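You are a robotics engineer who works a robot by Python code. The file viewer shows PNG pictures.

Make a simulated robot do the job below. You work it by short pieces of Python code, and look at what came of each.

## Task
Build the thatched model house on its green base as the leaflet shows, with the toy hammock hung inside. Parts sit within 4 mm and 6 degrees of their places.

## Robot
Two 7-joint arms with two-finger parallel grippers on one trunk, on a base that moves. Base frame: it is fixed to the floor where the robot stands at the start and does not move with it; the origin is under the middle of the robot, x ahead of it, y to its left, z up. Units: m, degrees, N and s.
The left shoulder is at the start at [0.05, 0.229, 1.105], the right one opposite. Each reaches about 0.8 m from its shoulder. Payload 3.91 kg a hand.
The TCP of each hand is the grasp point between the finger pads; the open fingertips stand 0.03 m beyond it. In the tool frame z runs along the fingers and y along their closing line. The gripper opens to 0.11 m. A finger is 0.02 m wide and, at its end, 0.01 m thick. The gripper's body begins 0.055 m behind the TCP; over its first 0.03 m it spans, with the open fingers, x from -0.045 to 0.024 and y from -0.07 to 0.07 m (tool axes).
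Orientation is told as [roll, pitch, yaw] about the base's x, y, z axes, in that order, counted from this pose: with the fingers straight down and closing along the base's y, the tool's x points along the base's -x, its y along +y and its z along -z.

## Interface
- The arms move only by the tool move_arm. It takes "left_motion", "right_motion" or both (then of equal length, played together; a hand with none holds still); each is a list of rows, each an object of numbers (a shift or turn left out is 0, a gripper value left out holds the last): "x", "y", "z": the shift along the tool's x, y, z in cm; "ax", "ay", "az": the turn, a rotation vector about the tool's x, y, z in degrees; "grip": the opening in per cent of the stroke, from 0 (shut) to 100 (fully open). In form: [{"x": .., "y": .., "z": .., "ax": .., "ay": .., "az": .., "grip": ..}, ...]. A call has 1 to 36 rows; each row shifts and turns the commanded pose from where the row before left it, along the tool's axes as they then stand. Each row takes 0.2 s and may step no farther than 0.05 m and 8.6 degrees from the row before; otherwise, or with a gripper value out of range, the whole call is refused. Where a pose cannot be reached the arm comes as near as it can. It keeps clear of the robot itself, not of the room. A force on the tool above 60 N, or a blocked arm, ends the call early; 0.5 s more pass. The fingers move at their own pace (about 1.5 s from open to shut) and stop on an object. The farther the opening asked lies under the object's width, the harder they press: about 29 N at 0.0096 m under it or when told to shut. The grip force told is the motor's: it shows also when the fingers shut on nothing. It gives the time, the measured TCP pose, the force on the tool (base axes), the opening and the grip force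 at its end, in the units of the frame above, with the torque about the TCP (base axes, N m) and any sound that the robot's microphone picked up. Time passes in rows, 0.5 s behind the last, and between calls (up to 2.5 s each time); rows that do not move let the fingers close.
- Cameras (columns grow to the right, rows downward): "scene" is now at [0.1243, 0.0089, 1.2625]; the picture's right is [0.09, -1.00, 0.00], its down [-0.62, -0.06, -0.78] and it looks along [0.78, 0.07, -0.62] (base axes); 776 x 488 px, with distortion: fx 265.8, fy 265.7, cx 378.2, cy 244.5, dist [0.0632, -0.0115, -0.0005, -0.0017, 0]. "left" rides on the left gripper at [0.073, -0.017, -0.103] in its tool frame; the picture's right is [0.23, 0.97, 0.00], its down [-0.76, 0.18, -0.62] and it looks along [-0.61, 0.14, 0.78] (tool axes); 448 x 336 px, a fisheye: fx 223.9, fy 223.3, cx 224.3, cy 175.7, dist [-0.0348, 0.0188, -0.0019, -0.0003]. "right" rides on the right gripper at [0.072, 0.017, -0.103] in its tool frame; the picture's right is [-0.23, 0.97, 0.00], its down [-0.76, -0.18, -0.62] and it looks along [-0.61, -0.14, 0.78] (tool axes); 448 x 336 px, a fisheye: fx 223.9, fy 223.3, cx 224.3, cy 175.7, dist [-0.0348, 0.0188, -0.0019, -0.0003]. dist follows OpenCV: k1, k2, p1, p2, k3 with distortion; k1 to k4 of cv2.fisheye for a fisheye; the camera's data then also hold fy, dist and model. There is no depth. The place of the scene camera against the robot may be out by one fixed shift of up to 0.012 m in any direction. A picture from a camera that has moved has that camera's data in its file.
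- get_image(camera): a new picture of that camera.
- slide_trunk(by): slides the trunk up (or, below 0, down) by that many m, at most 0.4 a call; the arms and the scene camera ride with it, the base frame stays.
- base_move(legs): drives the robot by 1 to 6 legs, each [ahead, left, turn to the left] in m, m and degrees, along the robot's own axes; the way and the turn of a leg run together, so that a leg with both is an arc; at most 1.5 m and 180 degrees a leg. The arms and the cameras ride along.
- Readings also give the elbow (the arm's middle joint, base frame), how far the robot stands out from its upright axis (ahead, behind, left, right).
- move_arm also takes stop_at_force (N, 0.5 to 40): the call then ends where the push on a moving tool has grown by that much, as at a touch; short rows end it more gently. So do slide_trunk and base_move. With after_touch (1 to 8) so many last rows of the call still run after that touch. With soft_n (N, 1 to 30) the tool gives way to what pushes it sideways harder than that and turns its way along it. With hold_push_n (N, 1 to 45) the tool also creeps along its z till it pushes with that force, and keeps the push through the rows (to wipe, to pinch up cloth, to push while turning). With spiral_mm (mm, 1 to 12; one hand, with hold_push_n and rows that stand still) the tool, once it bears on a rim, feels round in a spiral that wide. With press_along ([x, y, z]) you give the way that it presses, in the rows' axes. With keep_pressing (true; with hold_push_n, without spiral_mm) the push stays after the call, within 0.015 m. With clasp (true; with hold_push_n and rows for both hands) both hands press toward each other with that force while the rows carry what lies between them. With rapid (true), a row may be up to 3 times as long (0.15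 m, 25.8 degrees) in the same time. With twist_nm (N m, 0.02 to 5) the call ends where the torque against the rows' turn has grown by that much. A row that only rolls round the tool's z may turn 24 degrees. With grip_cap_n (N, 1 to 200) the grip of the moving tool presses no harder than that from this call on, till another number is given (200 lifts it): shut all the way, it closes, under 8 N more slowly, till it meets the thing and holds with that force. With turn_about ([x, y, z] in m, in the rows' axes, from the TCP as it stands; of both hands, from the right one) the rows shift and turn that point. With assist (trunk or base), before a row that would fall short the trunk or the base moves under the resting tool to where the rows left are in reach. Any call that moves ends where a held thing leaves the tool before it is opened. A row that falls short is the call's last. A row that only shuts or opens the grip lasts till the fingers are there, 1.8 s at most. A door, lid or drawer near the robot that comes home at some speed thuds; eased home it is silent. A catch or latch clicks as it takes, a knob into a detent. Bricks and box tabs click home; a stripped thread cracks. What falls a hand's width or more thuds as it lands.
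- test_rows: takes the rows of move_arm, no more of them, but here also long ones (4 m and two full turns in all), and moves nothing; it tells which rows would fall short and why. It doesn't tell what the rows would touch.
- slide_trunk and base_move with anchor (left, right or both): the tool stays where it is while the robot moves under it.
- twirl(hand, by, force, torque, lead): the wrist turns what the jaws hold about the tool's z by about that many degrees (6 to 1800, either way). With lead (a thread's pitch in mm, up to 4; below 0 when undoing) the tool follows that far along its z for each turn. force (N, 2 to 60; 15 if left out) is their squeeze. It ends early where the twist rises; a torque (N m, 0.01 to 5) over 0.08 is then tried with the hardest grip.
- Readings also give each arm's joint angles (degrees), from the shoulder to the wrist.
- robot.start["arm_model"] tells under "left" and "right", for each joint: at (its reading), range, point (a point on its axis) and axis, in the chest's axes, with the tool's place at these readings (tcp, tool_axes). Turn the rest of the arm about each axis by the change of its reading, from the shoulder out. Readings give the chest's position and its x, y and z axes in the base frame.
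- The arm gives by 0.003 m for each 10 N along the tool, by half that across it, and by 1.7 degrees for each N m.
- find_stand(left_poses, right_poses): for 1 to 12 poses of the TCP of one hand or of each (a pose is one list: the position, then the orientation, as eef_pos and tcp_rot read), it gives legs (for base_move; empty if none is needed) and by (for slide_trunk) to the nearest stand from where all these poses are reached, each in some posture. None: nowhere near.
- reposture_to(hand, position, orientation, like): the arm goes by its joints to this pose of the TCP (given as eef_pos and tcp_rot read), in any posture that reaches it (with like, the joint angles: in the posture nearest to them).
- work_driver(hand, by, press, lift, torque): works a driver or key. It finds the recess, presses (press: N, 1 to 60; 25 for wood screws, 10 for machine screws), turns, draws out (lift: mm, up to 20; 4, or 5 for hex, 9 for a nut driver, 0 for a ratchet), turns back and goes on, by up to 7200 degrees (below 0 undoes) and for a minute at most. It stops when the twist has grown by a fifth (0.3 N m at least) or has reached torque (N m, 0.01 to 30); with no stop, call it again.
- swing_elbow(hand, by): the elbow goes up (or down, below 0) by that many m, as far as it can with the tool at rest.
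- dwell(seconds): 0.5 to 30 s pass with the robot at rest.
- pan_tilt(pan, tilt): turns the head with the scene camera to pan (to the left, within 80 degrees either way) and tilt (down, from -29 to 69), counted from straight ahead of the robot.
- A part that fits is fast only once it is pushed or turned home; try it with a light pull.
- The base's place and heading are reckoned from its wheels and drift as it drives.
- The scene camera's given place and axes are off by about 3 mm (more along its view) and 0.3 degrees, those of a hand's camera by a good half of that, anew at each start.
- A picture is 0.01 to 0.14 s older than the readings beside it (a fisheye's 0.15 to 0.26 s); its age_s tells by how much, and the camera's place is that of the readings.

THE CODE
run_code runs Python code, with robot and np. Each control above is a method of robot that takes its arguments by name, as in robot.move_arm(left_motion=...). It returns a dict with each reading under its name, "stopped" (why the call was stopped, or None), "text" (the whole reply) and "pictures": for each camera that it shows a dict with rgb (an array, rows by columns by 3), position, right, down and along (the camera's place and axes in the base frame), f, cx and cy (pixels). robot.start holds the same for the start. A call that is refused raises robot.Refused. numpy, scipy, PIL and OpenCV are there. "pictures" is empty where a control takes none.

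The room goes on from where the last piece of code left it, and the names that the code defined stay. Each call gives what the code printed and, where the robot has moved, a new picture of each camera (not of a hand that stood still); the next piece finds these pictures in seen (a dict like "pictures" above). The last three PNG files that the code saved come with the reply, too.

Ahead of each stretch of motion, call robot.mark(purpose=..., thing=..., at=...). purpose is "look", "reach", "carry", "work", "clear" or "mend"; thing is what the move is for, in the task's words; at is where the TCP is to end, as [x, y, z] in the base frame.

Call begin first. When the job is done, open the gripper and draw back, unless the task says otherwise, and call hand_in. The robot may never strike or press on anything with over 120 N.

Request:
begin()

```text
The code runs in /workdir/runs/start0.
time_s: 0.0
left_eef_pos: [0.3856, 0.224, 1.1233]
left_tcp_rot: [0.0, -0.1, 0.0]
left_force: [0.9, 0.4, -0.6]
left_ft_torque: [-0.03, 0.01, -0.02]
left_opening: 0.1101
left_finger_force: 0.0
left_joint angles: [108.9, 50.4, -73.6, 106.8, -67.6, 115.2, -116.7]
left_elbow: [0.2488, 0.4549, 1.1774]
right_eef_pos: [0.3272, -0.1302, 1.1429]
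right_tcp_rot: [0.0, -0.1, 0.0]
right_force: [0.3, 0.0, -0.2]
right_ft_torque: [-0.01, -0.03, 0.02]
right_opening: 0.1099
right_finger_force: 0.0
right_joint angles: [108.8, 36.2, -65.3, 112.5, -59.5, 115.2, -93.3]
right_elbow: [0.2933, -0.3958, 1.1981]
trunk travel left (down, up): [-0.325, 0.178]
robot x, y, heading: [-0.0014, 0.0033, 0.0]
stands out: [0.432, 0.295, 0.524, 0.466]
chest position: [-0.0007, -0.0001, 1.1052]
chest axes: [[1.0, 0.0, 0.0], [0.0, 1.0, 0.0], [0.0, 0.0, 1.0]]
head pan, tilt: [5.4, 38.5]
at 0 s; pictures: scene, right, left
```

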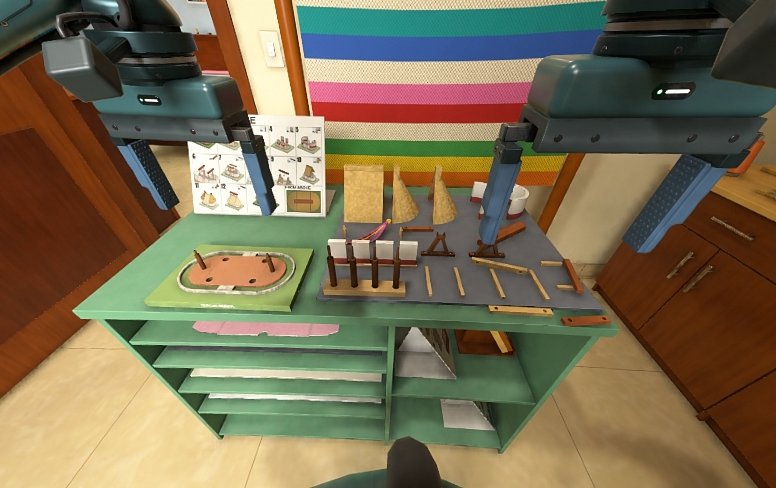

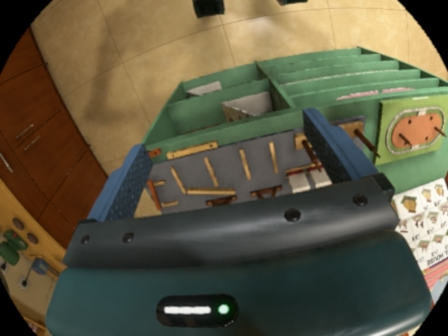

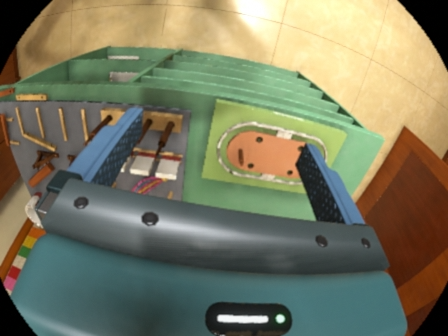

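```python
import numpy as np, cv2, os
from PIL import Image
print(robot.start.keys())
print(os.getcwd(), os.listdir('.'))
p=robot.start['pictures']
for k,v in p.items():
    print(k,{a:b for a,b in v.items() if a!='rgb'}, v['rgb'].shape)
print(robot.start['arm_model'])
def crop(img,x0,y0,x1,y1,s,name):
    c=img[y0:y1,x0:x1]
    c=cv2.resize(c,None,fx=s,fy=s,interpolation=cv2.INTER_CUBIC)
    Image.fromarray(c).save(name)
im=p['scene']['rgb']
crop(im,180,105,340,225,7,'a.png')
crop(im,310,150,630,340,4,'b.png')
crop(im,130,230,330,320,6,'c.png')
```

```text
dict_keys(['stopped', 'text', 'time_s', 'left_eef_pos', 'left_tcp_rot', 'left_force', 'left_ft_torque', 'left_opening', 'left_finger_force', 'left_joint angles', 'left_elbow', 'right_eef_pos', 'right_tcp_rot', 'right_force', 'right_ft_torque', 'right_opening', 'right_finger_force', 'right_joint angles', 'right_elbow', 'trunk travel left (down, up)', 'robot x, y, heading', 'stands out', 'chest position', 'chest axes', 'head pan, tilt', 'pictures', 'arm_model'])
/workdir/runs/start0 ['now.json', '.link', '.new', '.mark', '.shown', 'printed.txt', 'pics']
scene {'position': array([0.1243, 0.0089, 1.2625]), 'right': array([ 0.0939, -0.9956,  0.    ]), 'down': array([-0.6191, -0.0584, -0.7831]), 'along': array([ 0.7796,  0.0736, -0.6219]), 'f': 265.8, 'cx': 378.2, 'cy': 244.5, 'fy': 265.7, 'dist': array([ 0.0632, -0.0115, -0.0005, -0.0017,  0.    ]), 'model': 'radial', 'age_s': 0.023} (488, 776, 3)
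right {'position': array([ 0.2539, -0.1139,  1.2461]), 'right': array([0.2254, 0.9743, 0.0018]), 'down': array([ 0.7626, -0.1775,  0.6221]), 'along': array([ 0.6064, -0.1389, -0.783 ]), 'f': 223.9, 'cx': 224.3, 'cy': 175.7, 'fy': 223.3, 'dist': array([-0.0348,  0.0188, -0.0019, -0.0003]), 'model': 'fisheye', 'age_s': 0.171} (336, 448, 3)
left {'position': array([0.3133, 0.2072, 1.2285]), 'right': array([-2.285e-01,  9.736e-01,  2.000e-04]), 'down': array([0.7603, 0.1783, 0.6247]), 'along': array([ 0.6081,  0.1428, -0.7809]), 'f': 223.9, 'cx': 224.3, 'cy': 175.7, 'fy': 223.3, 'dist': array([-0.0348,  0.0188, -0.0019, -0.0003]), 'model': 'fisheye', 'age_s': 0.199} (336, 448, 3)
{'left': {'at': [108.94, 50.43, -73.59, 106.8, -67.64, 115.16, -116.75], 'range': [[-66.0, 170.0], [-23.0, 147.0], [-147.0, 147.0], [2.0, 144.0], [-164.0, 164.0], [-115.0, 115.0], [-172.0, 172.0]], 'point': [[0.05, 0.1646, 0.0], [0.05, 0.229, 0.0], [0.106, 0.3007, 0.0192], [0.2489, 0.4558, 0.0742], [0.3031, 0.3894, 0.122], [0.3863, 0.2247, 0.2089], [0.3863, 0.2246, 0.1539]], 'axis': [[0.0, -1.0, 0.0], [-0.3246, 0.0, 0.9458], [-0.6025, -0.7709, -0.2068], [0.5174, -0.18, -0.8366], [-0.4076, 0.8078, -0.4259], [0.8927, 0.4507, 0.0004], [-0.0007, 0.0005, 1.0]], 'slides': [False, False, False, False, False, False, False], 'tcp': [0.3864, 0.2246, 0.0189], 'tool_axes': [[-1.0, -0.0007, -0.0007], [-0.0007, 1.0, -0.0005], [0.0007, -0.0005, -1.0]]}, 'right': {'at': [108.81, 36.23, -65.29, 112.52, -59.54, 115.16, -93.29], 'range': [[-66.0, 170.0], [-23.0, 147.0], [-147.0, 147.0], [2.0, 144.0], [-164.0, 164.0], [-115.0, 115.0], [-172.0, 172.0]], 'point': [[0.05, -0.1646, 0.0], [0.05, -0.229, 0.0], [0.121, -0.284, 0.0242], [0.2942, -0.3976, 0.092], [0.3162, -0.3162, 0.142], [0.3269, -0.1319, 0.2289], [0.3269, -0.1319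, 0.1739]], 'axis': [[0.0, -1.0, 0.0], [0.3224, 0.0, -0.9466], [0.7635, -0.5911, 0.2601], [-0.5268, -0.3372, 0.7803], [0.0525, 0.9033, 0.4258], [-0.9983, 0.0578, 0.0006], [-0.0005, 0.0007, -1.0]], 'slides': [False, False, False, False, False, False, False], 'tcp': [0.3268, -0.1318, 0.0389], 'tool_axes': [[-1.0, 0.0004, 0.0005], [0.0004, 1.0, 0.0007], [-0.0005, 0.0007, -1.0]]}}
at 0 s; pictures: a.png, b.png, c.png
```

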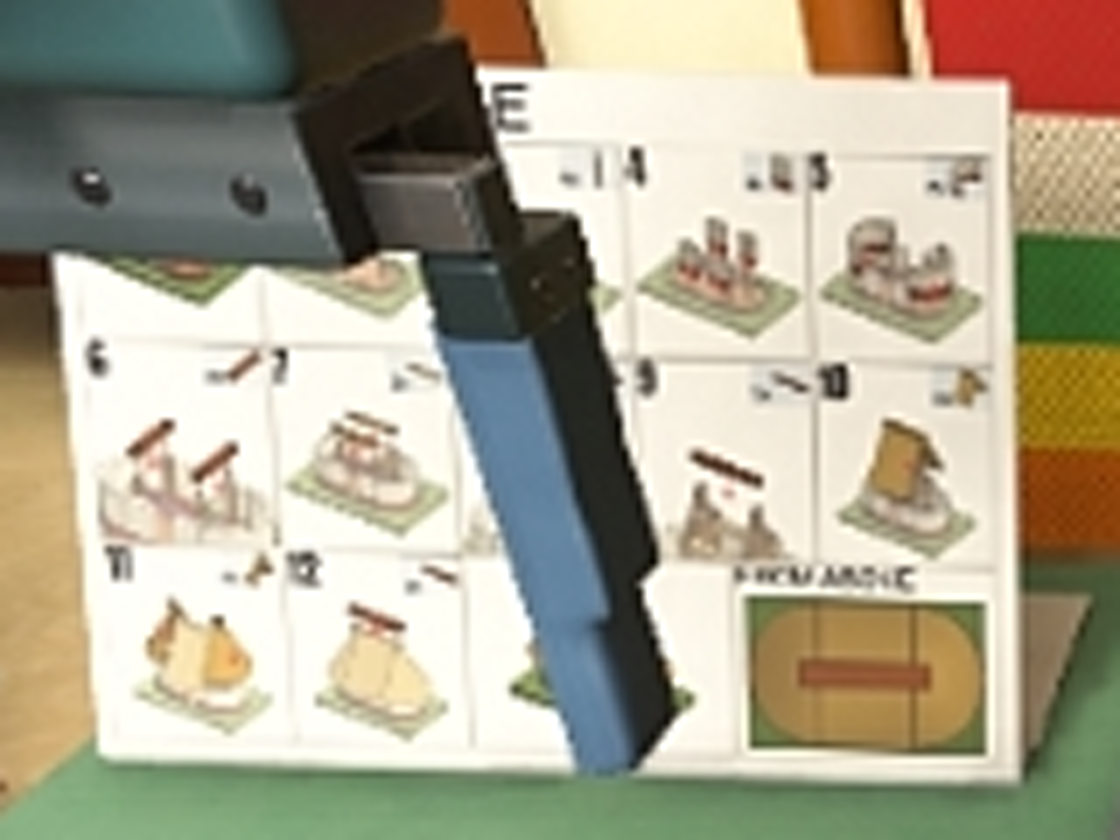

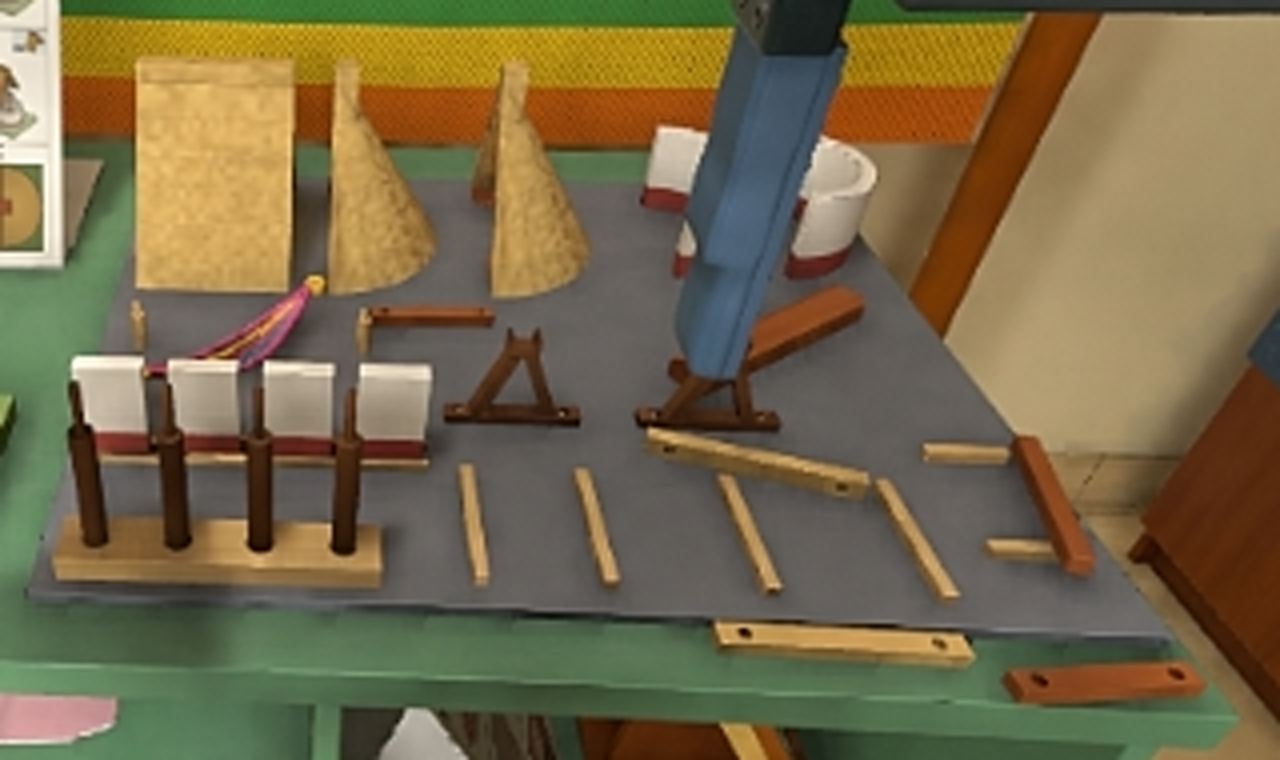

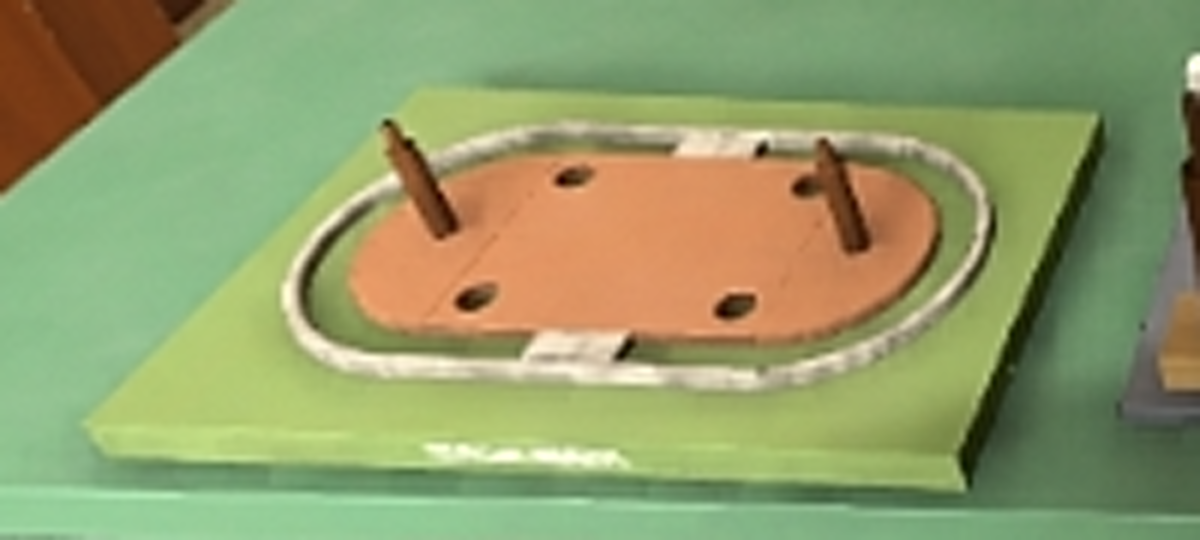

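```python
lib = r'''
import numpy as np, cv2, pickle, os
from PIL import Image
from scipy.spatial.transform import Rotation as Rot
def K_of(c): return np.array([[c['f'],0,c['cx']],[0,c['fy'],c['cy']],[0,0,1.]])
def Rc(c):
    M=np.stack([c['right'],c['down'],c['along']],1).astype(float)
    U,S,Vt=np.linalg.svd(M); return U@Vt
def proj_cam(c,Q):
    Q=np.atleast_2d(Q)
    d=c['dist']
    if c['model']=='fisheye':
        r=np.hypot(Q[:,0],Q[:,1]); th=np.arctan2(r,Q[:,2])
        thd=th*(1+d[0]*th**2+d[1]*th**4+d[2]*th**6+d[3]*th**8)
        s=thd/np.maximum(r,1e-12)
        return np.stack([c['f']*Q[:,0]*s+c['cx'],c['fy']*Q[:,1]*s+c['cy']],1)
    x=Q[:,0]/Q[:,2]; y=Q[:,1]/Q[:,2]; r2=x*x+y*y
    k=1+d[0]*r2+d[1]*r2**2+d[4]*r2**3
    xd=x*k+2*d[2]*x*y+d[3]*(r2+2*x*x); yd=y*k+d[2]*(r2+2*y*y)+2*d[3]*x*y
    return np.stack([c['f']*xd+c['cx'],c['fy']*yd+c['cy']],1)
def proj(c,P):
    P=np.atleast_2d(np.array(P,float))
    return proj_cam(c,(P-c['position'])@Rc(c))
def ray(c,uv):
    uv=np.atleast_2d(np.array(uv,float)); d=c['dist']
    if c['model']=='fisheye':
        x=(uv[:,0]-c['cx'])/c['f']; y=(uv[:,1]-c['cy'])/c['fy']; thd=np.hypot(x,y); th=thd.copy()
        for _ in range(20):
            th=thd/(1+d[0]*th**2+d[1]*th**4+d[2]*th**6+d[3]*th**8)
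        s=np.sin(th)/np.maximum(thd,1e-12)
        Q=np.stack([x*s,y*s,np.cos(th)],1)
    else:
        n=cv2.undistortPointsIter(uv.reshape(-1,1,2),K_of(c),np.array(d),None,None,(3,50,1e-9)).reshape(-1,2)
        Q=np.c_[n,np.ones(len(n))]; Q/=np.linalg.norm(Q,axis=1)[:,None]
    return Q@Rc(c).T
def onz(c,uv,z):
    r=ray(c,uv); t=(z-c['position'][2])/r[:,2]
    return c['position']+r*t[:,None]
def onplane(c,uv,p0,n):
    r=ray(c,uv); t=((np.array(p0)-c['position'])@np.array(n))/(r@np.array(n))
    return c['position']+r*t[:,None]
def tri(obs):
    A=np.zeros((3,3)); b=np.zeros(3)
    for c,uv in obs:
        r=ray(c,uv)[0]; M=np.eye(3)-np.outer(r,r); A+=M; b+=M@c['position']
    P=np.linalg.solve(A,b)
    return P,[np.round(proj(c,P)[0]-np.array(uv),1).tolist() for c,uv in obs]
def save(img,name): Image.fromarray(np.clip(img,0,255).astype(np.uint8)).save(name)
def zoom(img,x0,y0,x1,y1,s,name=None,grid=10,pts=None,rot=False,gain=1.0,lines=None,gamma=1.0):
    if isinstance(img,dict): img=img['rgb']
    c=img[y0:y1,x0:x1].astype(np.float32)
    c=cv2.resize(c,None,fx=s,fy=s,interpolation=cv2.INTER_CUBIC)
    c=255*(np.clip(c*gain,0,255)/255)**gamma
    c=np.ascontiguousarray(np.clip(c,0,255).astype(np.uint8))
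    f=lambda u,v:(int(round((u-x0+.5)*s-.5)),int(round((v-y0+.5)*s-.5)))
    if lines is not None:
        for L in lines:
            cv2.polylines(c,[np.array([f(*q) for q in L],np.int32)],False,(0,255,255),1,cv2.LINE_AA)
    if pts is not None:
        for q in pts: cv2.drawMarker(c,f(*q),(0,255,0),cv2.MARKER_CROSS,9,1)
    if rot: c=np.ascontiguousarray(c[::-1,::-1])
    H,W=c.shape[:2]
    if grid:
        for u in range((x0+grid-1)//grid*grid,x1,grid):
            X=f(u,0)[0]; X=W-1-X if rot else X
            cv2.line(c,(X,0),(X,7),(255,255,0),1); cv2.line(c,(X,H-7),(X,H),(255,255,0),1); cv2.putText(c,str(u),(X-12,19),0,0.38,(255,255,0),1)
        for v in range((y0+grid-1)//grid*grid,y1,grid):
            Y=f(0,v)[1]; Y=H-1-Y if rot else Y
            cv2.line(c,(0,Y),(7,Y),(255,255,0),1); cv2.line(c,(W-7,Y),(W,Y),(255,255,0),1); cv2.putText(c,str(v),(9,Y+4),0,0.38,(255,255,0),1)
    if name: save(c,name)
    return c
def ortho(c,xr,yr,z,ppm=3000,name=None,grid=0.02,pts=None,gain=1.0,gamma=1.0):
    # top view: up = +x, left = +y
    xs=np.arange(xr[1],xr[0],-1/ppm); ys=np.arange(yr[1],yr[0],-1/ppm)
    X,Y=np.meshgrid(xs,ys,indexing='ij')
    uv=proj(c,np.stack([X.ravel(),Y.ravel(),np.full(X.size,z)],1)).astype(np.float32)
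    o=cv2.remap(c['rgb'].astype(np.float32),uv[:,0].reshape(X.shape),uv[:,1].reshape(X.shape),cv2.INTER_CUBIC)
    o=255*(np.clip(o*gain,0,255)/255)**gamma
    o=np.ascontiguousarray(o.astype(np.uint8)); H,W=o.shape[:2]
    if grid:
        for x in np.arange(np.ceil(xr[0]/grid)*grid,xr[1],grid):
            r=int(round((xr[1]-x)*ppm)); cv2.line(o,(0,r),(8,r),(255,255,0),1); cv2.line(o,(W-8,r),(W,r),(255,255,0),1); cv2.putText(o,'%.3f'%x,(10,r+4),0,0.38,(255,255,0),1)
        for y in np.arange(np.ceil(yr[0]/grid)*grid,yr[1],grid):
            q=int(round((yr[1]-y)*ppm)); cv2.line(o,(q,0),(q,8),(255,255,0),1); cv2.line(o,(q,H-8),(q,H),(255,255,0),1); cv2.putText(o,'%.3f'%y,(q-18,20),0,0.35,(255,255,0),1)
    if pts is not None:
        for p in pts: cv2.drawMarker(o,(int(round((yr[1]-p[1])*ppm)),int(round((xr[1]-p[0])*ppm))),(0,255,255),cv2.MARKER_CROSS,11,1)
    if name: save(o,name)
    return o
R0=np.diag([-1.,1,-1])
def R_of(rpy): return Rot.from_euler('xyz',rpy,degrees=True).as_matrix()@R0
def rpy_of(R): return Rot.from_matrix(R@R0.T).as_euler('xyz',degrees=True)
'''
open('lib.py','w').write(lib); exec(lib)
np.set_printoptions(precision=4,suppress=True,linewidth=160)
S0=robot.start['pictures']
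zoom(S0['left'],190,85,360,205,7,'a.png')
zoom(S0['right'],130,110,350,230,6,'b.png')
zoom(S0['scene'],130,230,330,320,6,'c.png')
```

```text
at 0 s; pictures: a.png, b.png, c.png
```

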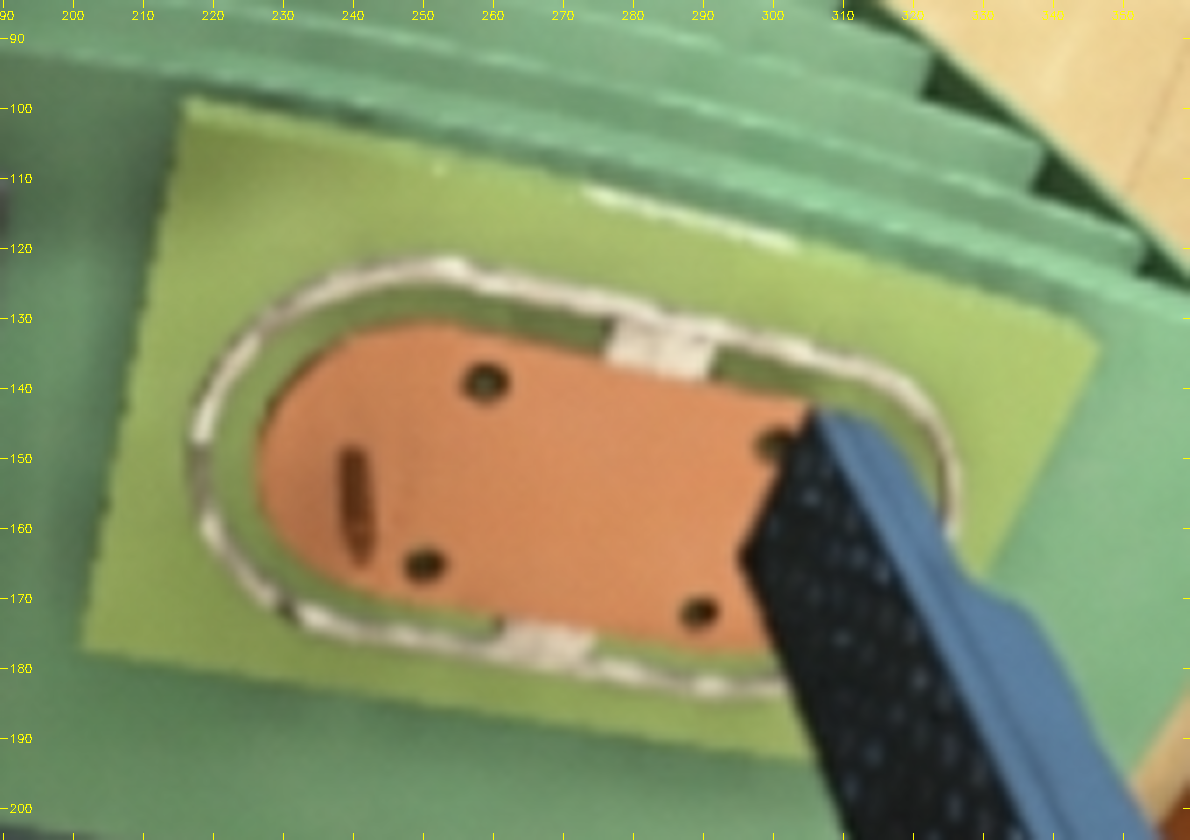

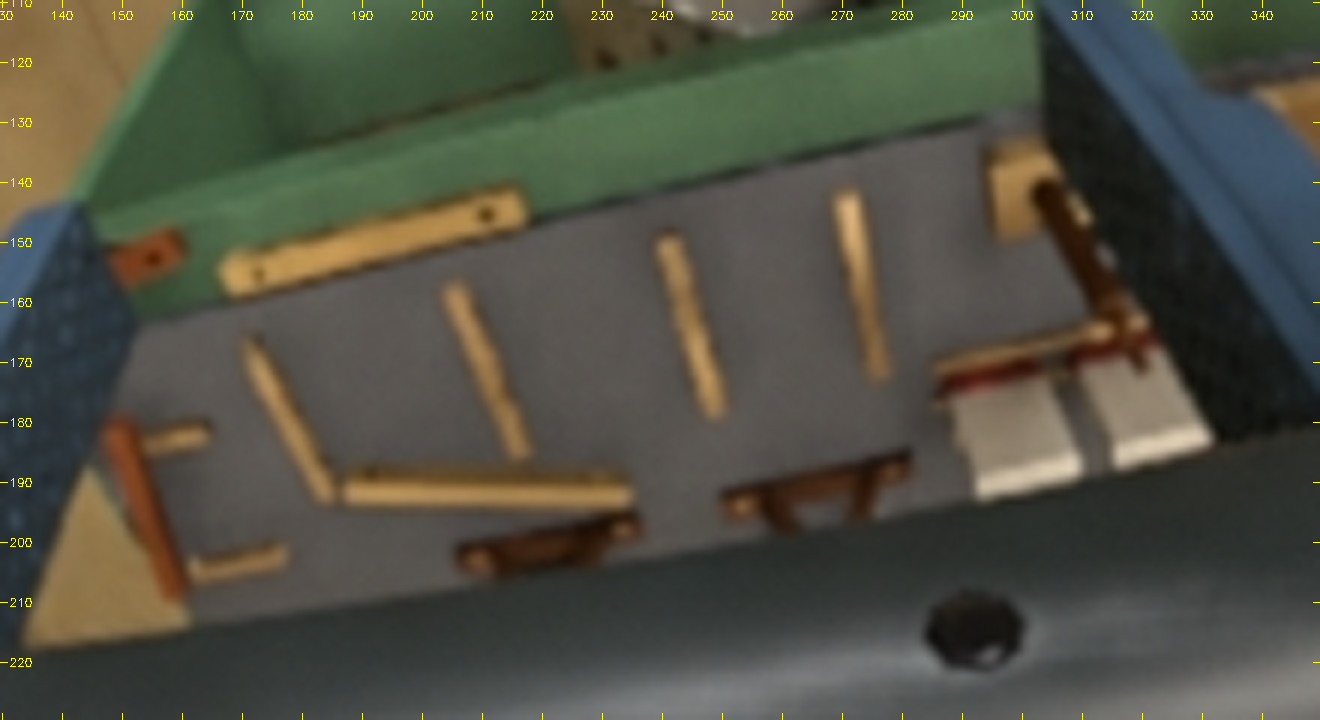

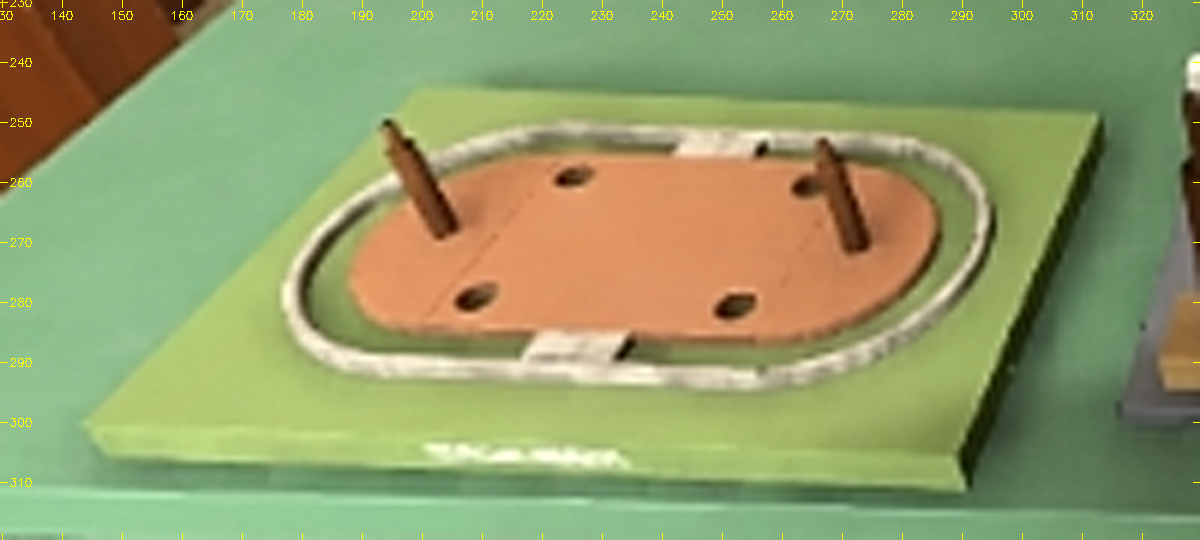

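```python
s,l,r=S0['scene'],S0['left'],S0['right']
for a,b in [((252.2,280.6),(258.9,139.3)),((225.3,259),(289.4,172)),((264.5,260.6),(250.2,165.2)),((289,305.5),(215.8,101)),((312.5,248.5),(201.3,177.3)),((144,300),(346.5,134.5))]:
    print(tri([(s,a),(l,b)]))
for a,b in [((496,308),(210.7,145.5)),((544.5,310.5),(172.8,155.3)),((569.5,319.8),(155,152.6))]:
    print(tri([(s,a),(r,b)]))
```

```text
(array([0.5173, 0.3286, 0.8246]), [[-0.2, 0.1], [-0.2, 0.1]])
(array([0.5853, 0.4293, 0.8206]), [[-0.3, 0.2], [-0.3, 0.2]])
(array([0.5863, 0.3312, 0.8229]), [[0.0, -0.0], [0.0, -0.0]])
(array([0.4565, 0.2235, 0.8242]), [[-0.4, 0.3], [-0.4, 0.3]])
(array([0.648 , 0.2307, 0.8194]), [[0.2, -0.3], [0.3, -0.3]])
(array([0.4518, 0.5249, 0.8186]), [[-1.5, 0.3], [-0.9, 0.2]])
(array([ 0.4965, -0.1996,  0.8164]), [[0.4, 0.3], [0.3, 0.2]])
(array([ 0.4991, -0.2921,  0.8187]), [[0.3, 0.2], [0.2, 0.1]])
(array([ 0.4824, -0.3319,  0.8171]), [[0.6, 0.3], [0.4, 0.2]])
at 0 s; pictures: none, as the robot has not moved
```

```python
ortho(s,(0.42,0.95),(-0.48,0.20),0.81,1900,'a.png',grid=0.05)
ortho(s,(0.42,0.95),(0.15,0.70),0.822,1900,'b.png',grid=0.05)
print(onz(s,[(196,213),(326,216),(78,311),(617,332),(326,187)],0.806))
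print(robot.start['text'])
```

```text
[[ 0.801   0.6466  0.806 ]
 [ 0.8261  0.2417  0.806 ]
 [ 0.4262  0.6407  0.806 ]
 [ 0.4733 -0.4135  0.806 ]
 [ 1.0247  0.2911  0.806 ]]
time_s: 0.0
left_eef_pos: [0.3856, 0.224, 1.1233]
left_tcp_rot: [0.0, -0.1, 0.0]
left_force: [0.9, 0.4, -0.6]
left_ft_torque: [-0.03, 0.01, -0.02]
left_opening: 0.1101
left_finger_force: 0.0
left_joint angles: [108.9, 50.4, -73.6, 106.8, -67.6, 115.2, -116.7]
left_elbow: [0.2488, 0.4549, 1.1774]
right_eef_pos: [0.3272, -0.1302, 1.1429]
right_tcp_rot: [0.0, -0.1, 0.0]
right_force: [0.3, 0.0, -0.2]
right_ft_torque: [-0.01, -0.03, 0.02]
right_opening: 0.1099
right_finger_force: 0.0
right_joint angles: [108.8, 36.2, -65.3, 112.5, -59.5, 115.2, -93.3]
right_elbow: [0.2933, -0.3958, 1.1981]
trunk travel left (down, up): [-0.325, 0.178]
robot x, y, heading: [-0.0014, 0.0033, 0.0]
stands out: [0.432, 0.295, 0.524, 0.466]
chest position: [-0.0007, -0.0001, 1.1052]
chest axes: [[1.0, 0.0, 0.0], [0.0, 1.0, 0.0], [0.0, 0.0, 1.0]]
head pan, tilt: [5.4, 38.5]
at 0 s; pictures: a.png, b.png
```

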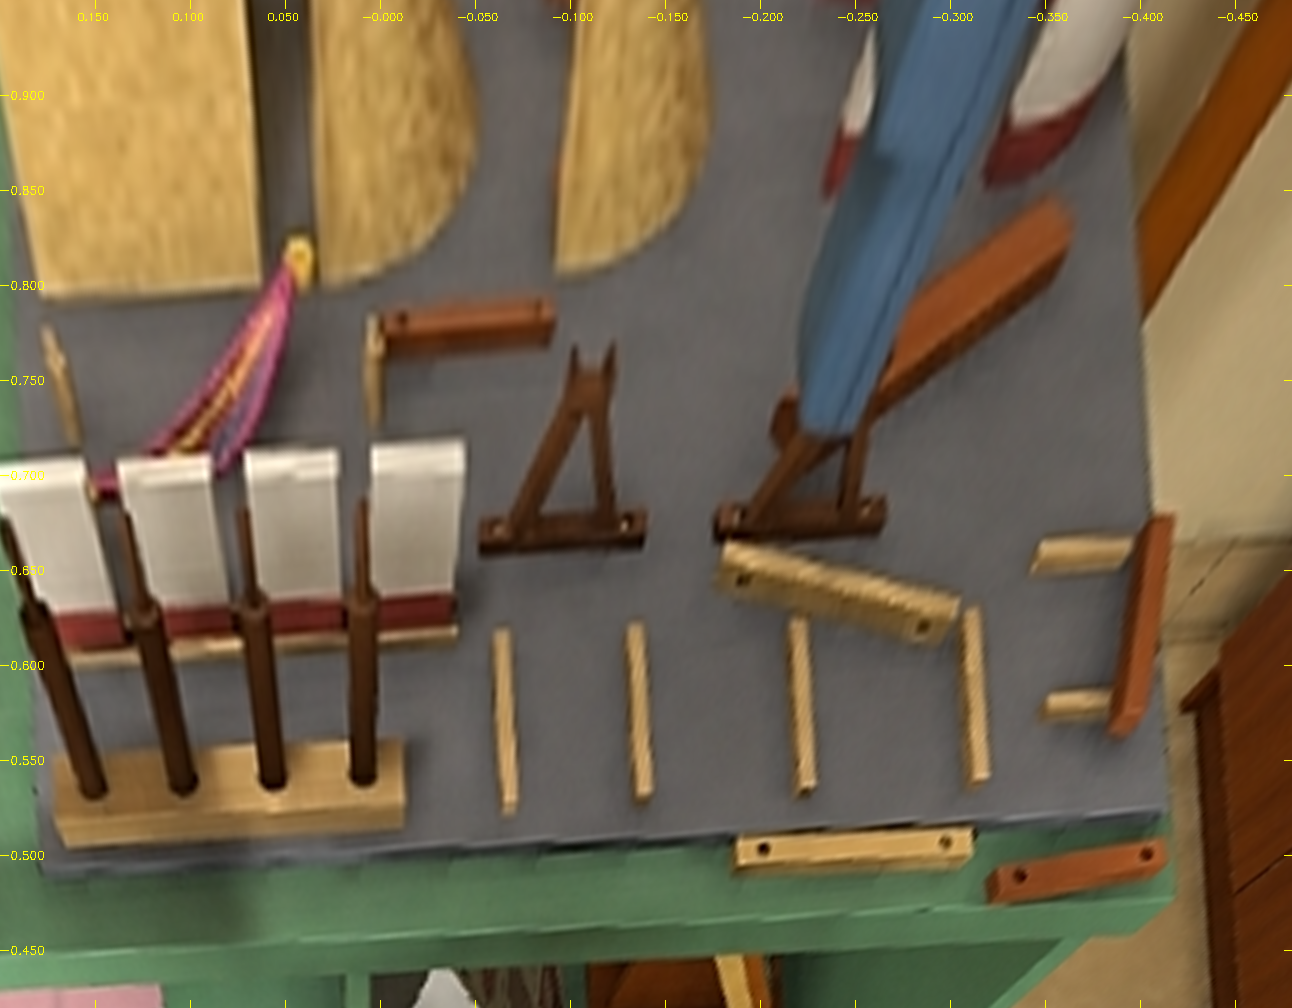

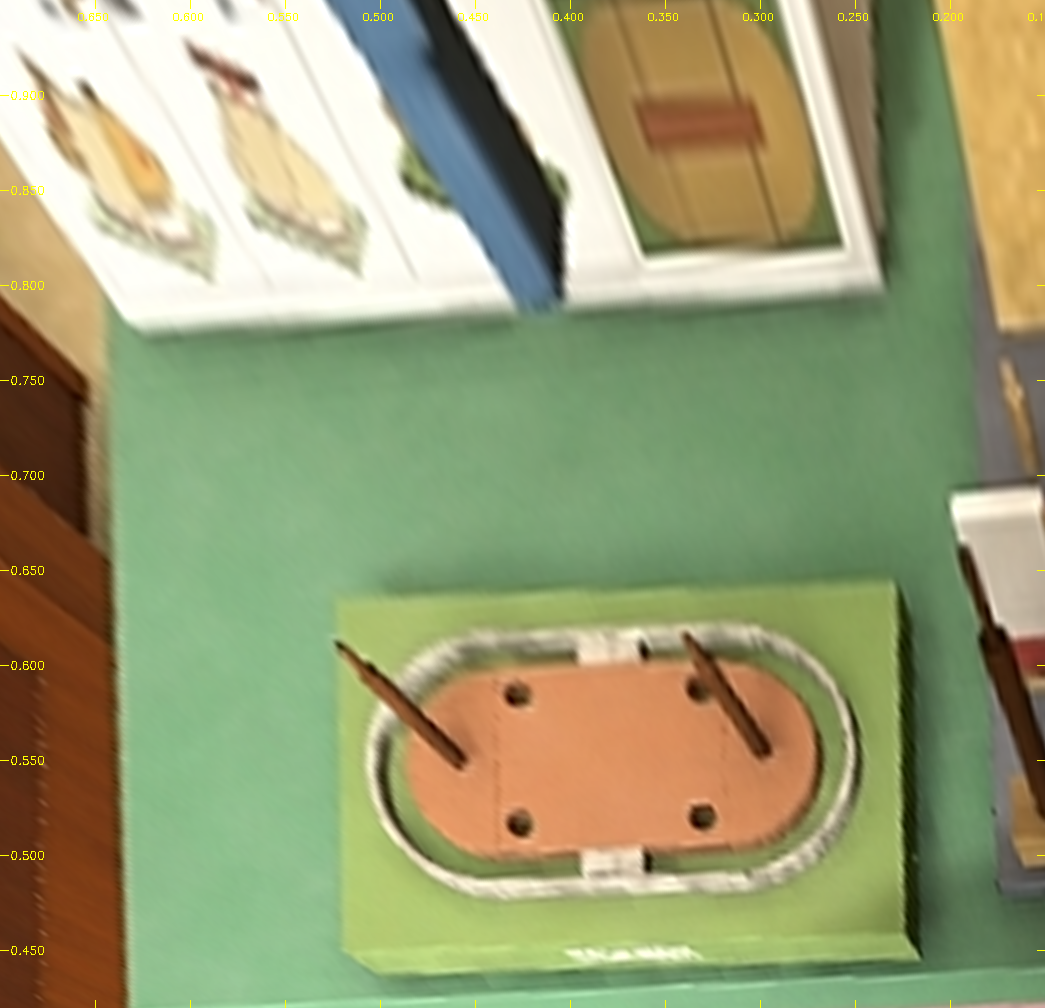

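```python
lib2 = r'''
from scipy.optimize import least_squares
from scipy.spatial.transform import Slerp
AM=robot.start['arm_model']
def fk(hand,q,full=False):
    m=AM[hand]; R=np.eye(3); t=np.zeros(3); pts=[]
    for i in range(7):
        a=np.array(m['axis'][i]); a=a/np.linalg.norm(a); p=np.array(m['point'][i])
        pts.append(R@p+t)
        Ri=Rot.from_rotvec(a*np.radians(q[i]-m['at'][i])).as_matrix()
        t=R@(p-Ri@p)+t; R=R@Ri
    P=R@np.array(m['tcp'])+t; Rt=R@np.array(m['tool_axes']).T
    return (P,Rt,pts) if full else (P,Rt)
def chest(r=None):
    r=r or ST['last']; return np.array(r['chest position']),np.array(r['chest axes']).T
def ik(hand,P,R,q0=None,ch=None,w=0.0005):
    cp,cR=ch if ch is not None else chest()
    Pl=cR.T@(np.array(P)-cp); Rl=cR.T@R
    q0=np.array(q0 if q0 is not None else ST['last'][hand+'_joint angles'],float)
    rg=np.array(AM[hand]['range']); q0=np.clip(q0,rg[:,0]+.5,rg[:,1]-.5)
    def f(q):
        p,Rr=fk(hand,q); return np.r_[(p-Pl)*100,Rot.from_matrix(Rr@Rl.T).as_rotvec()*30,(q-q0)*w]
    s=least_squares(f,q0,bounds=(rg[:,0],rg[:,1])); e=f(s.x)
    return s.x,np.linalg.norm(e[:3])/100,np.degrees(np.linalg.norm(e[3:6])/30)
CAMOFF={'left':np.array([0.073,-0.017,-0.103]),'right':np.array([0.072,0.017,-0.103])}
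def meas(hand,r=None):
    r=r or ST['last']; return np.array(r[hand+'_eef_pos']),R_of(r[hand+'_tcp_rot'])
def Rz(a): return Rot.from_euler('z',a,degrees=True).as_matrix()
def Ry(a): return Rot.from_euler('y',a,degrees=True).as_matrix()
def Rx(a): return Rot.from_euler('x',a,degrees=True).as_matrix()
def RT(yaw=0,pitch=0,roll=0):
    # pitch>0: fingers point forward (away along the hand's heading); roll>0: fingers point to the left
    return Rz(yaw)@Ry(-pitch)@Rx(roll)@R0
def ang(Ra,Rb): return np.degrees(np.linalg.norm(Rot.from_matrix(Ra.T@Rb).as_rotvec()))
def path(P0,Ra,wps,v=0.042,w=7.5,blend=0.03,n=None,ease=True):
    # wps: list of (P,R[,grip]); returns poses, one for each row
    Ps=[np.array(P0,float)]+[np.array(x[0],float) for x in wps]; Rs=[Ra]
    for x in wps: Rs.append(x[1] if x[1] is not None else Rs[-1])
    L=[max(np.linalg.norm(Ps[i+1]-Ps[i])/v,ang(Rs[i],Rs[i+1])/w,1e-3) for i in range(len(wps))]
    s=np.r_[0,np.cumsum(L)]; sl=Slerp(s,Rot.from_matrix(np.array(Rs))); Pa=np.array(Ps)
    lin=lambda u: np.array([np.interp(u,s,Pa[:,k]) for k in range(3)])
    def pos(u):
        for i in range(1,len(s)-1):
            la=np.linalg.norm(Ps[i]-Ps[i-1]); lb=np.linalg.norm(Ps[i+1]-Ps[i])
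            if la<1e-6 or lb<1e-6: continue
            d=min(blend,la*0.45,lb*0.45); a=s[i]-L[i-1]*d/la; b=s[i]+L[i]*d/lb
            if a<u<b:
                t=(u-a)/(b-a); return (1-t)**2*lin(a)+2*t*(1-t)*Ps[i]+t*t*lin(b)
        return lin(u)
    T=s[-1]
    if n is None: n=max(1,int(np.ceil(T+(1.6 if ease else 0))))
    wt=np.ones(n)
    if ease and n>=3:
        wt[0]=0.55; wt[-1]=0.35
        if n>=5: wt[-2]=0.75
    us=np.cumsum(wt)/wt.sum()*T; us[-1]=T
    out=[]
    for u in us:
        i=min(np.searchsorted(s,u-1e-9)-1,len(wps)-1); i=max(i,0)
        g=wps[i][2] if len(wps[i])>2 else None
        out.append((pos(u),sl([min(u,T)]).as_matrix()[0],g))
    return out
def rows_of(P,R,poses):
    rows=[]
    for p,Rr,g in poses:
        d=R.T@(p-P)*100; a=np.degrees(Rot.from_matrix(R.T@Rr).as_rotvec())
        row=dict(x=float(d[0]),y=float(d[1]),z=float(d[2]),ax=float(a[0]),ay=float(a[1]),az=float(a[2]))
        if g is not None: row['grip']=float(g)
        rows.append(row); P,R=p,Rr
    return rows
def G(w): return float(np.clip(w/0.11*100,0,100))
def note(r,hands=(),pr=True):
    ST['last']=r
    for k,c in r.get('pictures',{}).items():
        c=dict(c); c['id']=len(PICS); c['cam']=k; c['t']=r['time_s']; c['stand']=ST['stand']
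        if k in ('left','right'): c['meas']=meas(k,r); c['cmd']=CMD[k]; c['opening']=r[k+'_opening']
        c['chest']=chest(r); c['head']=r['head pan, tilt']
        PICS.append(c); CUR[k]=c
    if pr:
        for h in hands:
            P,R=meas(h,r)
            print('t=%.1f'%r['time_s'],h,'pos',P,'rot',r[h+'_tcp_rot'],'d(mm)',np.round((P-CMD[h][0])*1000,1),'da %.1f'%ang(R,CMD[h][1]),'F',r[h+'_force'],'T',r[h+'_ft_torque'],'open',r[h+'_opening'],'gf',r[h+'_finger_force'],'q',r[h+'_joint angles'],'pic',CUR[h]['id'] if h in CUR else None)
        if r['stopped']: print('STOPPED',r['stopped'])
        known=('time_s','left_','right_','trunk travel','robot x','stands out','chest ','head pan')
        ex=[x for x in r['text'].split('\n') if x and not x.startswith(known)]
        if ex: print('  |',' | '.join(ex))
def plan(hand,wps,**k):
    P,R=CMD[hand]; ps=path(P,R,wps,**k); return ps,rows_of(P,R,ps)
def test(hand,wps,**k):
    ps,rows=plan(hand,wps,**k)
    r=robot.test_rows(**{hand+'_motion':rows}); print(len(rows),'rows:',r['text'])
    return r
def run(hand,ps,pr=True,**kw):
    P,R=CMD[hand]; rows=rows_of(P,R,ps)
    r=robot.move_arm(**{hand+'_motion':rows},**kw)
    CMD[hand]=(ps[-1][0].copy(),ps[-1][1].copy())
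    if r['stopped'] or any(k in kw for k in ('hold_push_n','soft_n')):
        ST['planned']=CMD[hand]; CMD[hand]=meas(hand,r)
    note(r,[hand],pr); return r
def go(hand,wps,v=0.042,w=7.5,blend=0.03,n=None,ease=True,still=0,**kw):
    ps,_=plan(hand,wps,v=v,w=w,blend=blend,n=n,ease=ease)
    ps=ps+[(ps[-1][0],ps[-1][1],None)]*still
    return run(hand,ps,**kw)
def grip(hand,wd,**kw):
    P,R=CMD[hand]; return run(hand,[(P,R,G(wd))],**kw)
def pic(cam):
    r=robot.get_image(camera=cam); note(r,pr=False); return CUR[cam]
def avgpic(cam,n=4):
    cs=[robot.get_image(camera=cam) for _ in range(n)]; note(cs[-1],pr=False)
    CUR[cam]['rgb']=np.mean([c['pictures'][cam]['rgb'].astype(np.float32) for c in cs],0); return CUR[cam]
def mark(purpose,thing,at): robot.mark(purpose=purpose,thing=thing,at=[float(x) for x in at])
'''
open('lib2.py','w').write(lib2); exec(lib2)
ST={'last':robot.start,'stand':0}; PICS=[]; CUR={}
CMD={h:meas(h) for h in ('left','right')}
note(robot.start,['left','right'])
for h in ('left','right'):
    P,R,pts=fk(h,robot.start[h+'_joint angles'],True); print(P,R.round(3).tolist(),np.linalg.norm(pts[3]-pts[1]),np.linalg.norm(pts[5]-pts[3]))
    c=S0[h]; Pm,Rm=meas(h); print(Rm.T@(c['position']-Pm),(Rm.T@Rc(c)).round(4).tolist())
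print(onplane(s,[(324,117),(326,216)],[0.826,0.242,0.806],[-0.06,1,0]), onplane(s,[(324,117),(326,216)],[0.826,0.242,0.806],[0.0,1,0]))
g=robot.get_image(camera='scene'); print(g.keys()); print(g['text'][:600])
print(np.abs(g['pictures']['scene']['rgb'].astype(float)-s['rgb']).mean())
```

```text
t=0.0 left pos [0.3856 0.224  1.1233] rot [0.0, -0.1, 0.0] d(mm) [0. 0. 0.] da 0.0 F [0.9, 0.4, -0.6] T [-0.03, 0.01, -0.02] open 0.1101 gf 0.0 q [108.9, 50.4, -73.6, 106.8, -67.6, 115.2, -116.7] pic 2
t=0.0 right pos [ 0.3272 -0.1302  1.1429] rot [0.0, -0.1, 0.0] d(mm) [0. 0. 0.] da 0.0 F [0.3, 0.0, -0.2] T [-0.01, -0.03, 0.02] open 0.1099 gf 0.0 q [108.8, 36.2, -65.3, 112.5, -59.5, 115.2, -93.3] pic 1
[0.3862 0.2245 0.0186] [[-1.0, -0.001, -0.001], [-0.001, 1.0, 0.0], [0.001, 0.0, -1.0]] 0.3106526839800919 0.3007159126564024
[ 0.0721 -0.0168 -0.1053] [[0.2285, -0.7614, -0.6067], [0.9736, 0.1783, 0.1428], [-0.0006, -0.6233, 0.782]]
[ 0.3267 -0.1318  0.0388] [[-1.0, -0.0, -0.002], [-0.0, 1.0, -0.0], [0.002, -0.0, -1.0]] 0.3106824743309842 0.300678217860677
[ 0.0731  0.0163 -0.1033] [[-0.2254, -0.7637, -0.605], [0.9743, -0.1775, -0.1389], [-0.0014, -0.6207, 0.784]]
[[0.9724 0.2508 1.0591]
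 [0.8272 0.2421 0.8053]] [[0.9416 0.242  1.0665]
 [0.827  0.242  0.8054]]
dict_keys(['stopped', 'text', 'taken', 'pictures'])
taken
0.7964287223255028
at 0 s; pictures: none, as the robot has not moved
```

```python
lib3 = r'''
def addpic(k,c):
    r=ST['last']; c=dict(c); c['id']=len(PICS); c['cam']=k; c['t']=r['time_s']; c['stand']=ST['stand']
    if k in ('left','right'): c['meas']=meas(k,r); c['cmd']=CMD[k]; c['opening']=r[k+'_opening']
    c['chest']=chest(r); c['head']=r['head pan, tilt']
    PICS.append(c); CUR[k]=c; return c
def pic(cam,n=4):
    cs=[robot.get_image(camera=cam)['pictures'][cam] for _ in range(n)]
    c=dict(cs[-1]); c['rgb']=np.mean([x['rgb'].astype(np.float32) for x in cs],0); return addpic(cam,c)
CAMR={'left':np.array([[0.2285,-0.7614,-0.6067],[0.9736,0.1783,0.1428],[0,-0.6233,0.782]]),
      'right':np.array([[-0.2254,-0.7637,-0.605],[0.9743,-0.1775,-0.1389],[0,-0.6207,0.784]])}
def vcam(hand,P,R):
    c=dict(S0[hand]); M=R@CAMR[hand]; c['position']=np.array(P)+R@CAMOFF[hand]; c['right'],c['down'],c['along']=M[:,0],M[:,1],M[:,2]; return c
def base(legs,**kw):
    r=robot.base_move(legs=legs,**kw); ST['stand']+=1
    for h in ('left','right'): CMD[h]=meas(h,r)
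    note(r,['left','right']); print(r['robot x, y, heading'],r['chest position'],r['stands out']); return r
def trunk(by,**kw):
    r=robot.slide_trunk(by=by,**kw)
    for h in ('left','right'): CMD[h]=meas(h,r)
    note(r,['left','right']); print(r['chest position']); return r
'''
open('lib3.py','w').write(lib3); exec(lib3)
LC=np.array([0.88,0.448,0.93]); nL=np.array([-0.88,-0.04,0.47]); nL/=np.linalg.norm(nL)
Rv=RT(-8,44,0); Pv=LC+0.25*nL-Rv@CAMOFF['left']
cor=[(0.801,0.647,0.806),(0.826,0.242,0.806),(0.96,0.25,1.06),(0.935,0.655,1.06),LC]
print(Pv,proj(vcam('left',Pv,Rv),cor))
print(ik('left',Pv,Rv,ch=(np.array([0.1,0,1.105]),np.eye(3))))
mark('look','leaflet',Pv)
r=base([[0.10,0,0]])
print(r['text'])
test('left',[(Pv,Rv)])
```

```text
[0.7849 0.4376 1.0243] [[407.3074  36.9425]
 [107.0499  -3.4624]
 [ 94.5268 191.164 ]
 [363.9583 233.572 ]
 [244.7806 100.4231]]
(array([ 102.0205,   54.3731, -100.5152,   65.3902,  -89.9887,   47.5612, -172.    ]), np.float64(0.014868452390143581), np.float64(3.724039206781863))
t=1.6 left pos [0.4846 0.2253 1.1245] rot [0.0, -0.2, 0.1] d(mm) [0. 0. 0.] da 0.0 F [-0.3, -0.2, 0.4] T [-0.03, -0.01, 0.02] open 0.1101 gf 0.0 q [108.9, 50.4, -73.6, 106.8, -67.6, 115.2, -116.7] pic 2
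t=1.6 right pos [ 0.4268 -0.1308  1.144 ] rot [0.0, -0.1, 0.1] d(mm) [0. 0. 0.] da 0.0 F [-0.1, -0.5, -1.5] T [0.01, -0.02, 0.01] open 0.1099 gf 0.0 q [108.8, 36.2, -65.3, 112.5, -59.5, 115.2, -93.3] pic 1
[0.1015, -0.0033, 0.2] [0.0983, -0.0001, 1.1054] [0.432, 0.295, 0.524, 0.466]
time_s: 1.6
left_eef_pos: [0.4846, 0.2253, 1.1245]
left_tcp_rot: [0.0, -0.2, 0.1]
left_force: [-0.3, -0.2, 0.4]
left_ft_torque: [-0.03, -0.01, 0.02]
left_opening: 0.1101
left_finger_force: 0.0
left_joint angles: [108.9, 50.4, -73.6, 106.8, -67.6, 115.2, -116.7]
left_elbow: [0.3472, 0.4557, 1.1789]
right_eef_pos: [0.4268, -0.1308, 1.144]
right_tcp_rot: [0.0, -0.1, 0.1]
right_force: [-0.1, -0.5, -1.5]
right_ft_torque: [0.01, -0.02, 0.01]
right_opening: 0.1099
right_finger_force: 0.0
right_joint angles: [108.8, 36.2, -65.3, 112.5, -59.5, 115.2, -93.3]
right_elbow: [0.3935, -0.396, 1.1969]
trunk travel left (down, up): [-0.325, 0.178]
robot x, y, heading: [0.1015, -0.0033, 0.2]
stands out: [0.432, 0.295, 0.524, 0.466]
chest position: [0.0983, -0.0001, 1.1054]
chest axes: [[1.0, 0.0016, 0.0003], [-0.0016, 1.0, 0.0], [-0.0003, 0.0, 1.0]]
head pan, tilt: [5.4, 38.5]
11 rows: left hand would fall short: row 10, 11 (row 10: joint 7 at its end (1 is at the shoulder); short by 0.03 m and 4.0 degrees; another posture of the arm reaches the last pose; with assist the robot looks for a place from which the rows are in reach)
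at 2 s; pictures: scene, right, left
```

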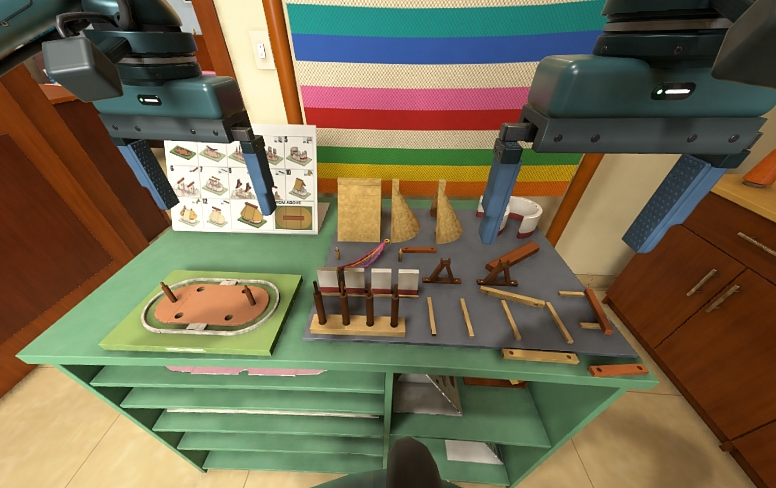

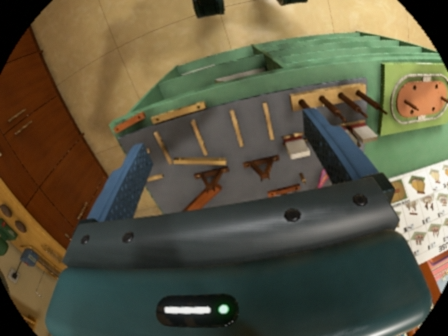

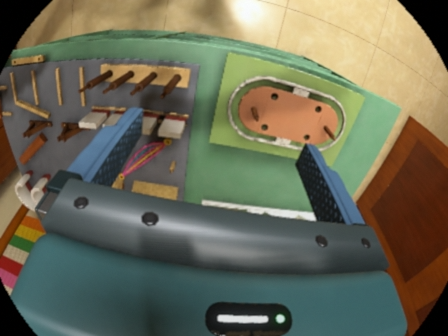

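```python
s1=pic('scene',8); l1=pic('left',8); r1=pic('right',8)
zoom(s1,160,120,325,240,8,'a.png',grid=0)
zoom(s1,295,170,665,390,4,'b.png',grid=20)
for yaw,pitch,roll in [(5,40,0),(15,40,0),(25,40,-10),(30,40,-20),(10,35,0)]:
    Rv=RT(yaw,pitch,roll); Pv=LC+0.25*nL-Rv@CAMOFF['left']
    print(yaw,pitch,roll,Pv,proj(vcam('left',Pv,Rv),cor).round().tolist())
    test('left',[(Pv,Rv)])
```

```text
5 40 0 [0.7798 0.4656 1.0157] [[366.0, 55.0], [75.0, -10.0], [43.0, 193.0], [313.0, 241.0], [197.0, 108.0]]
12 rows: every row is in reach
15 40 0 [0.7732 0.486  1.0157] [[337.0, 59.0], [55.0, -30.0], [6.0, 183.0], [274.0, 237.0], [163.0, 100.0]]
12 rows: every row is in reach
25 40 -10 [0.7716 0.4889 1.0146] [[346.0, 77.0], [82.0, -53.0], [0.0, 151.0], [257.0, 244.0], [167.0, 92.0]]
12 rows: every row is in reach
30 40 -20 [0.7748 0.4822 1.016 ] [[368.0, 94.0], [118.0, -64.0], [16.0, 127.0], [260.0, 251.0], [189.0, 88.0]]
12 rows: every row is in reach
10 35 0 [0.7738 0.4754 1.0052] [[345.0, 72.0], [64.0, -3.0], [21.0, 204.0], [291.0, 257.0], [176.0, 123.0]]
12 rows: every row is in reach
at 2 s; pictures: scene, a.png, b.png
```

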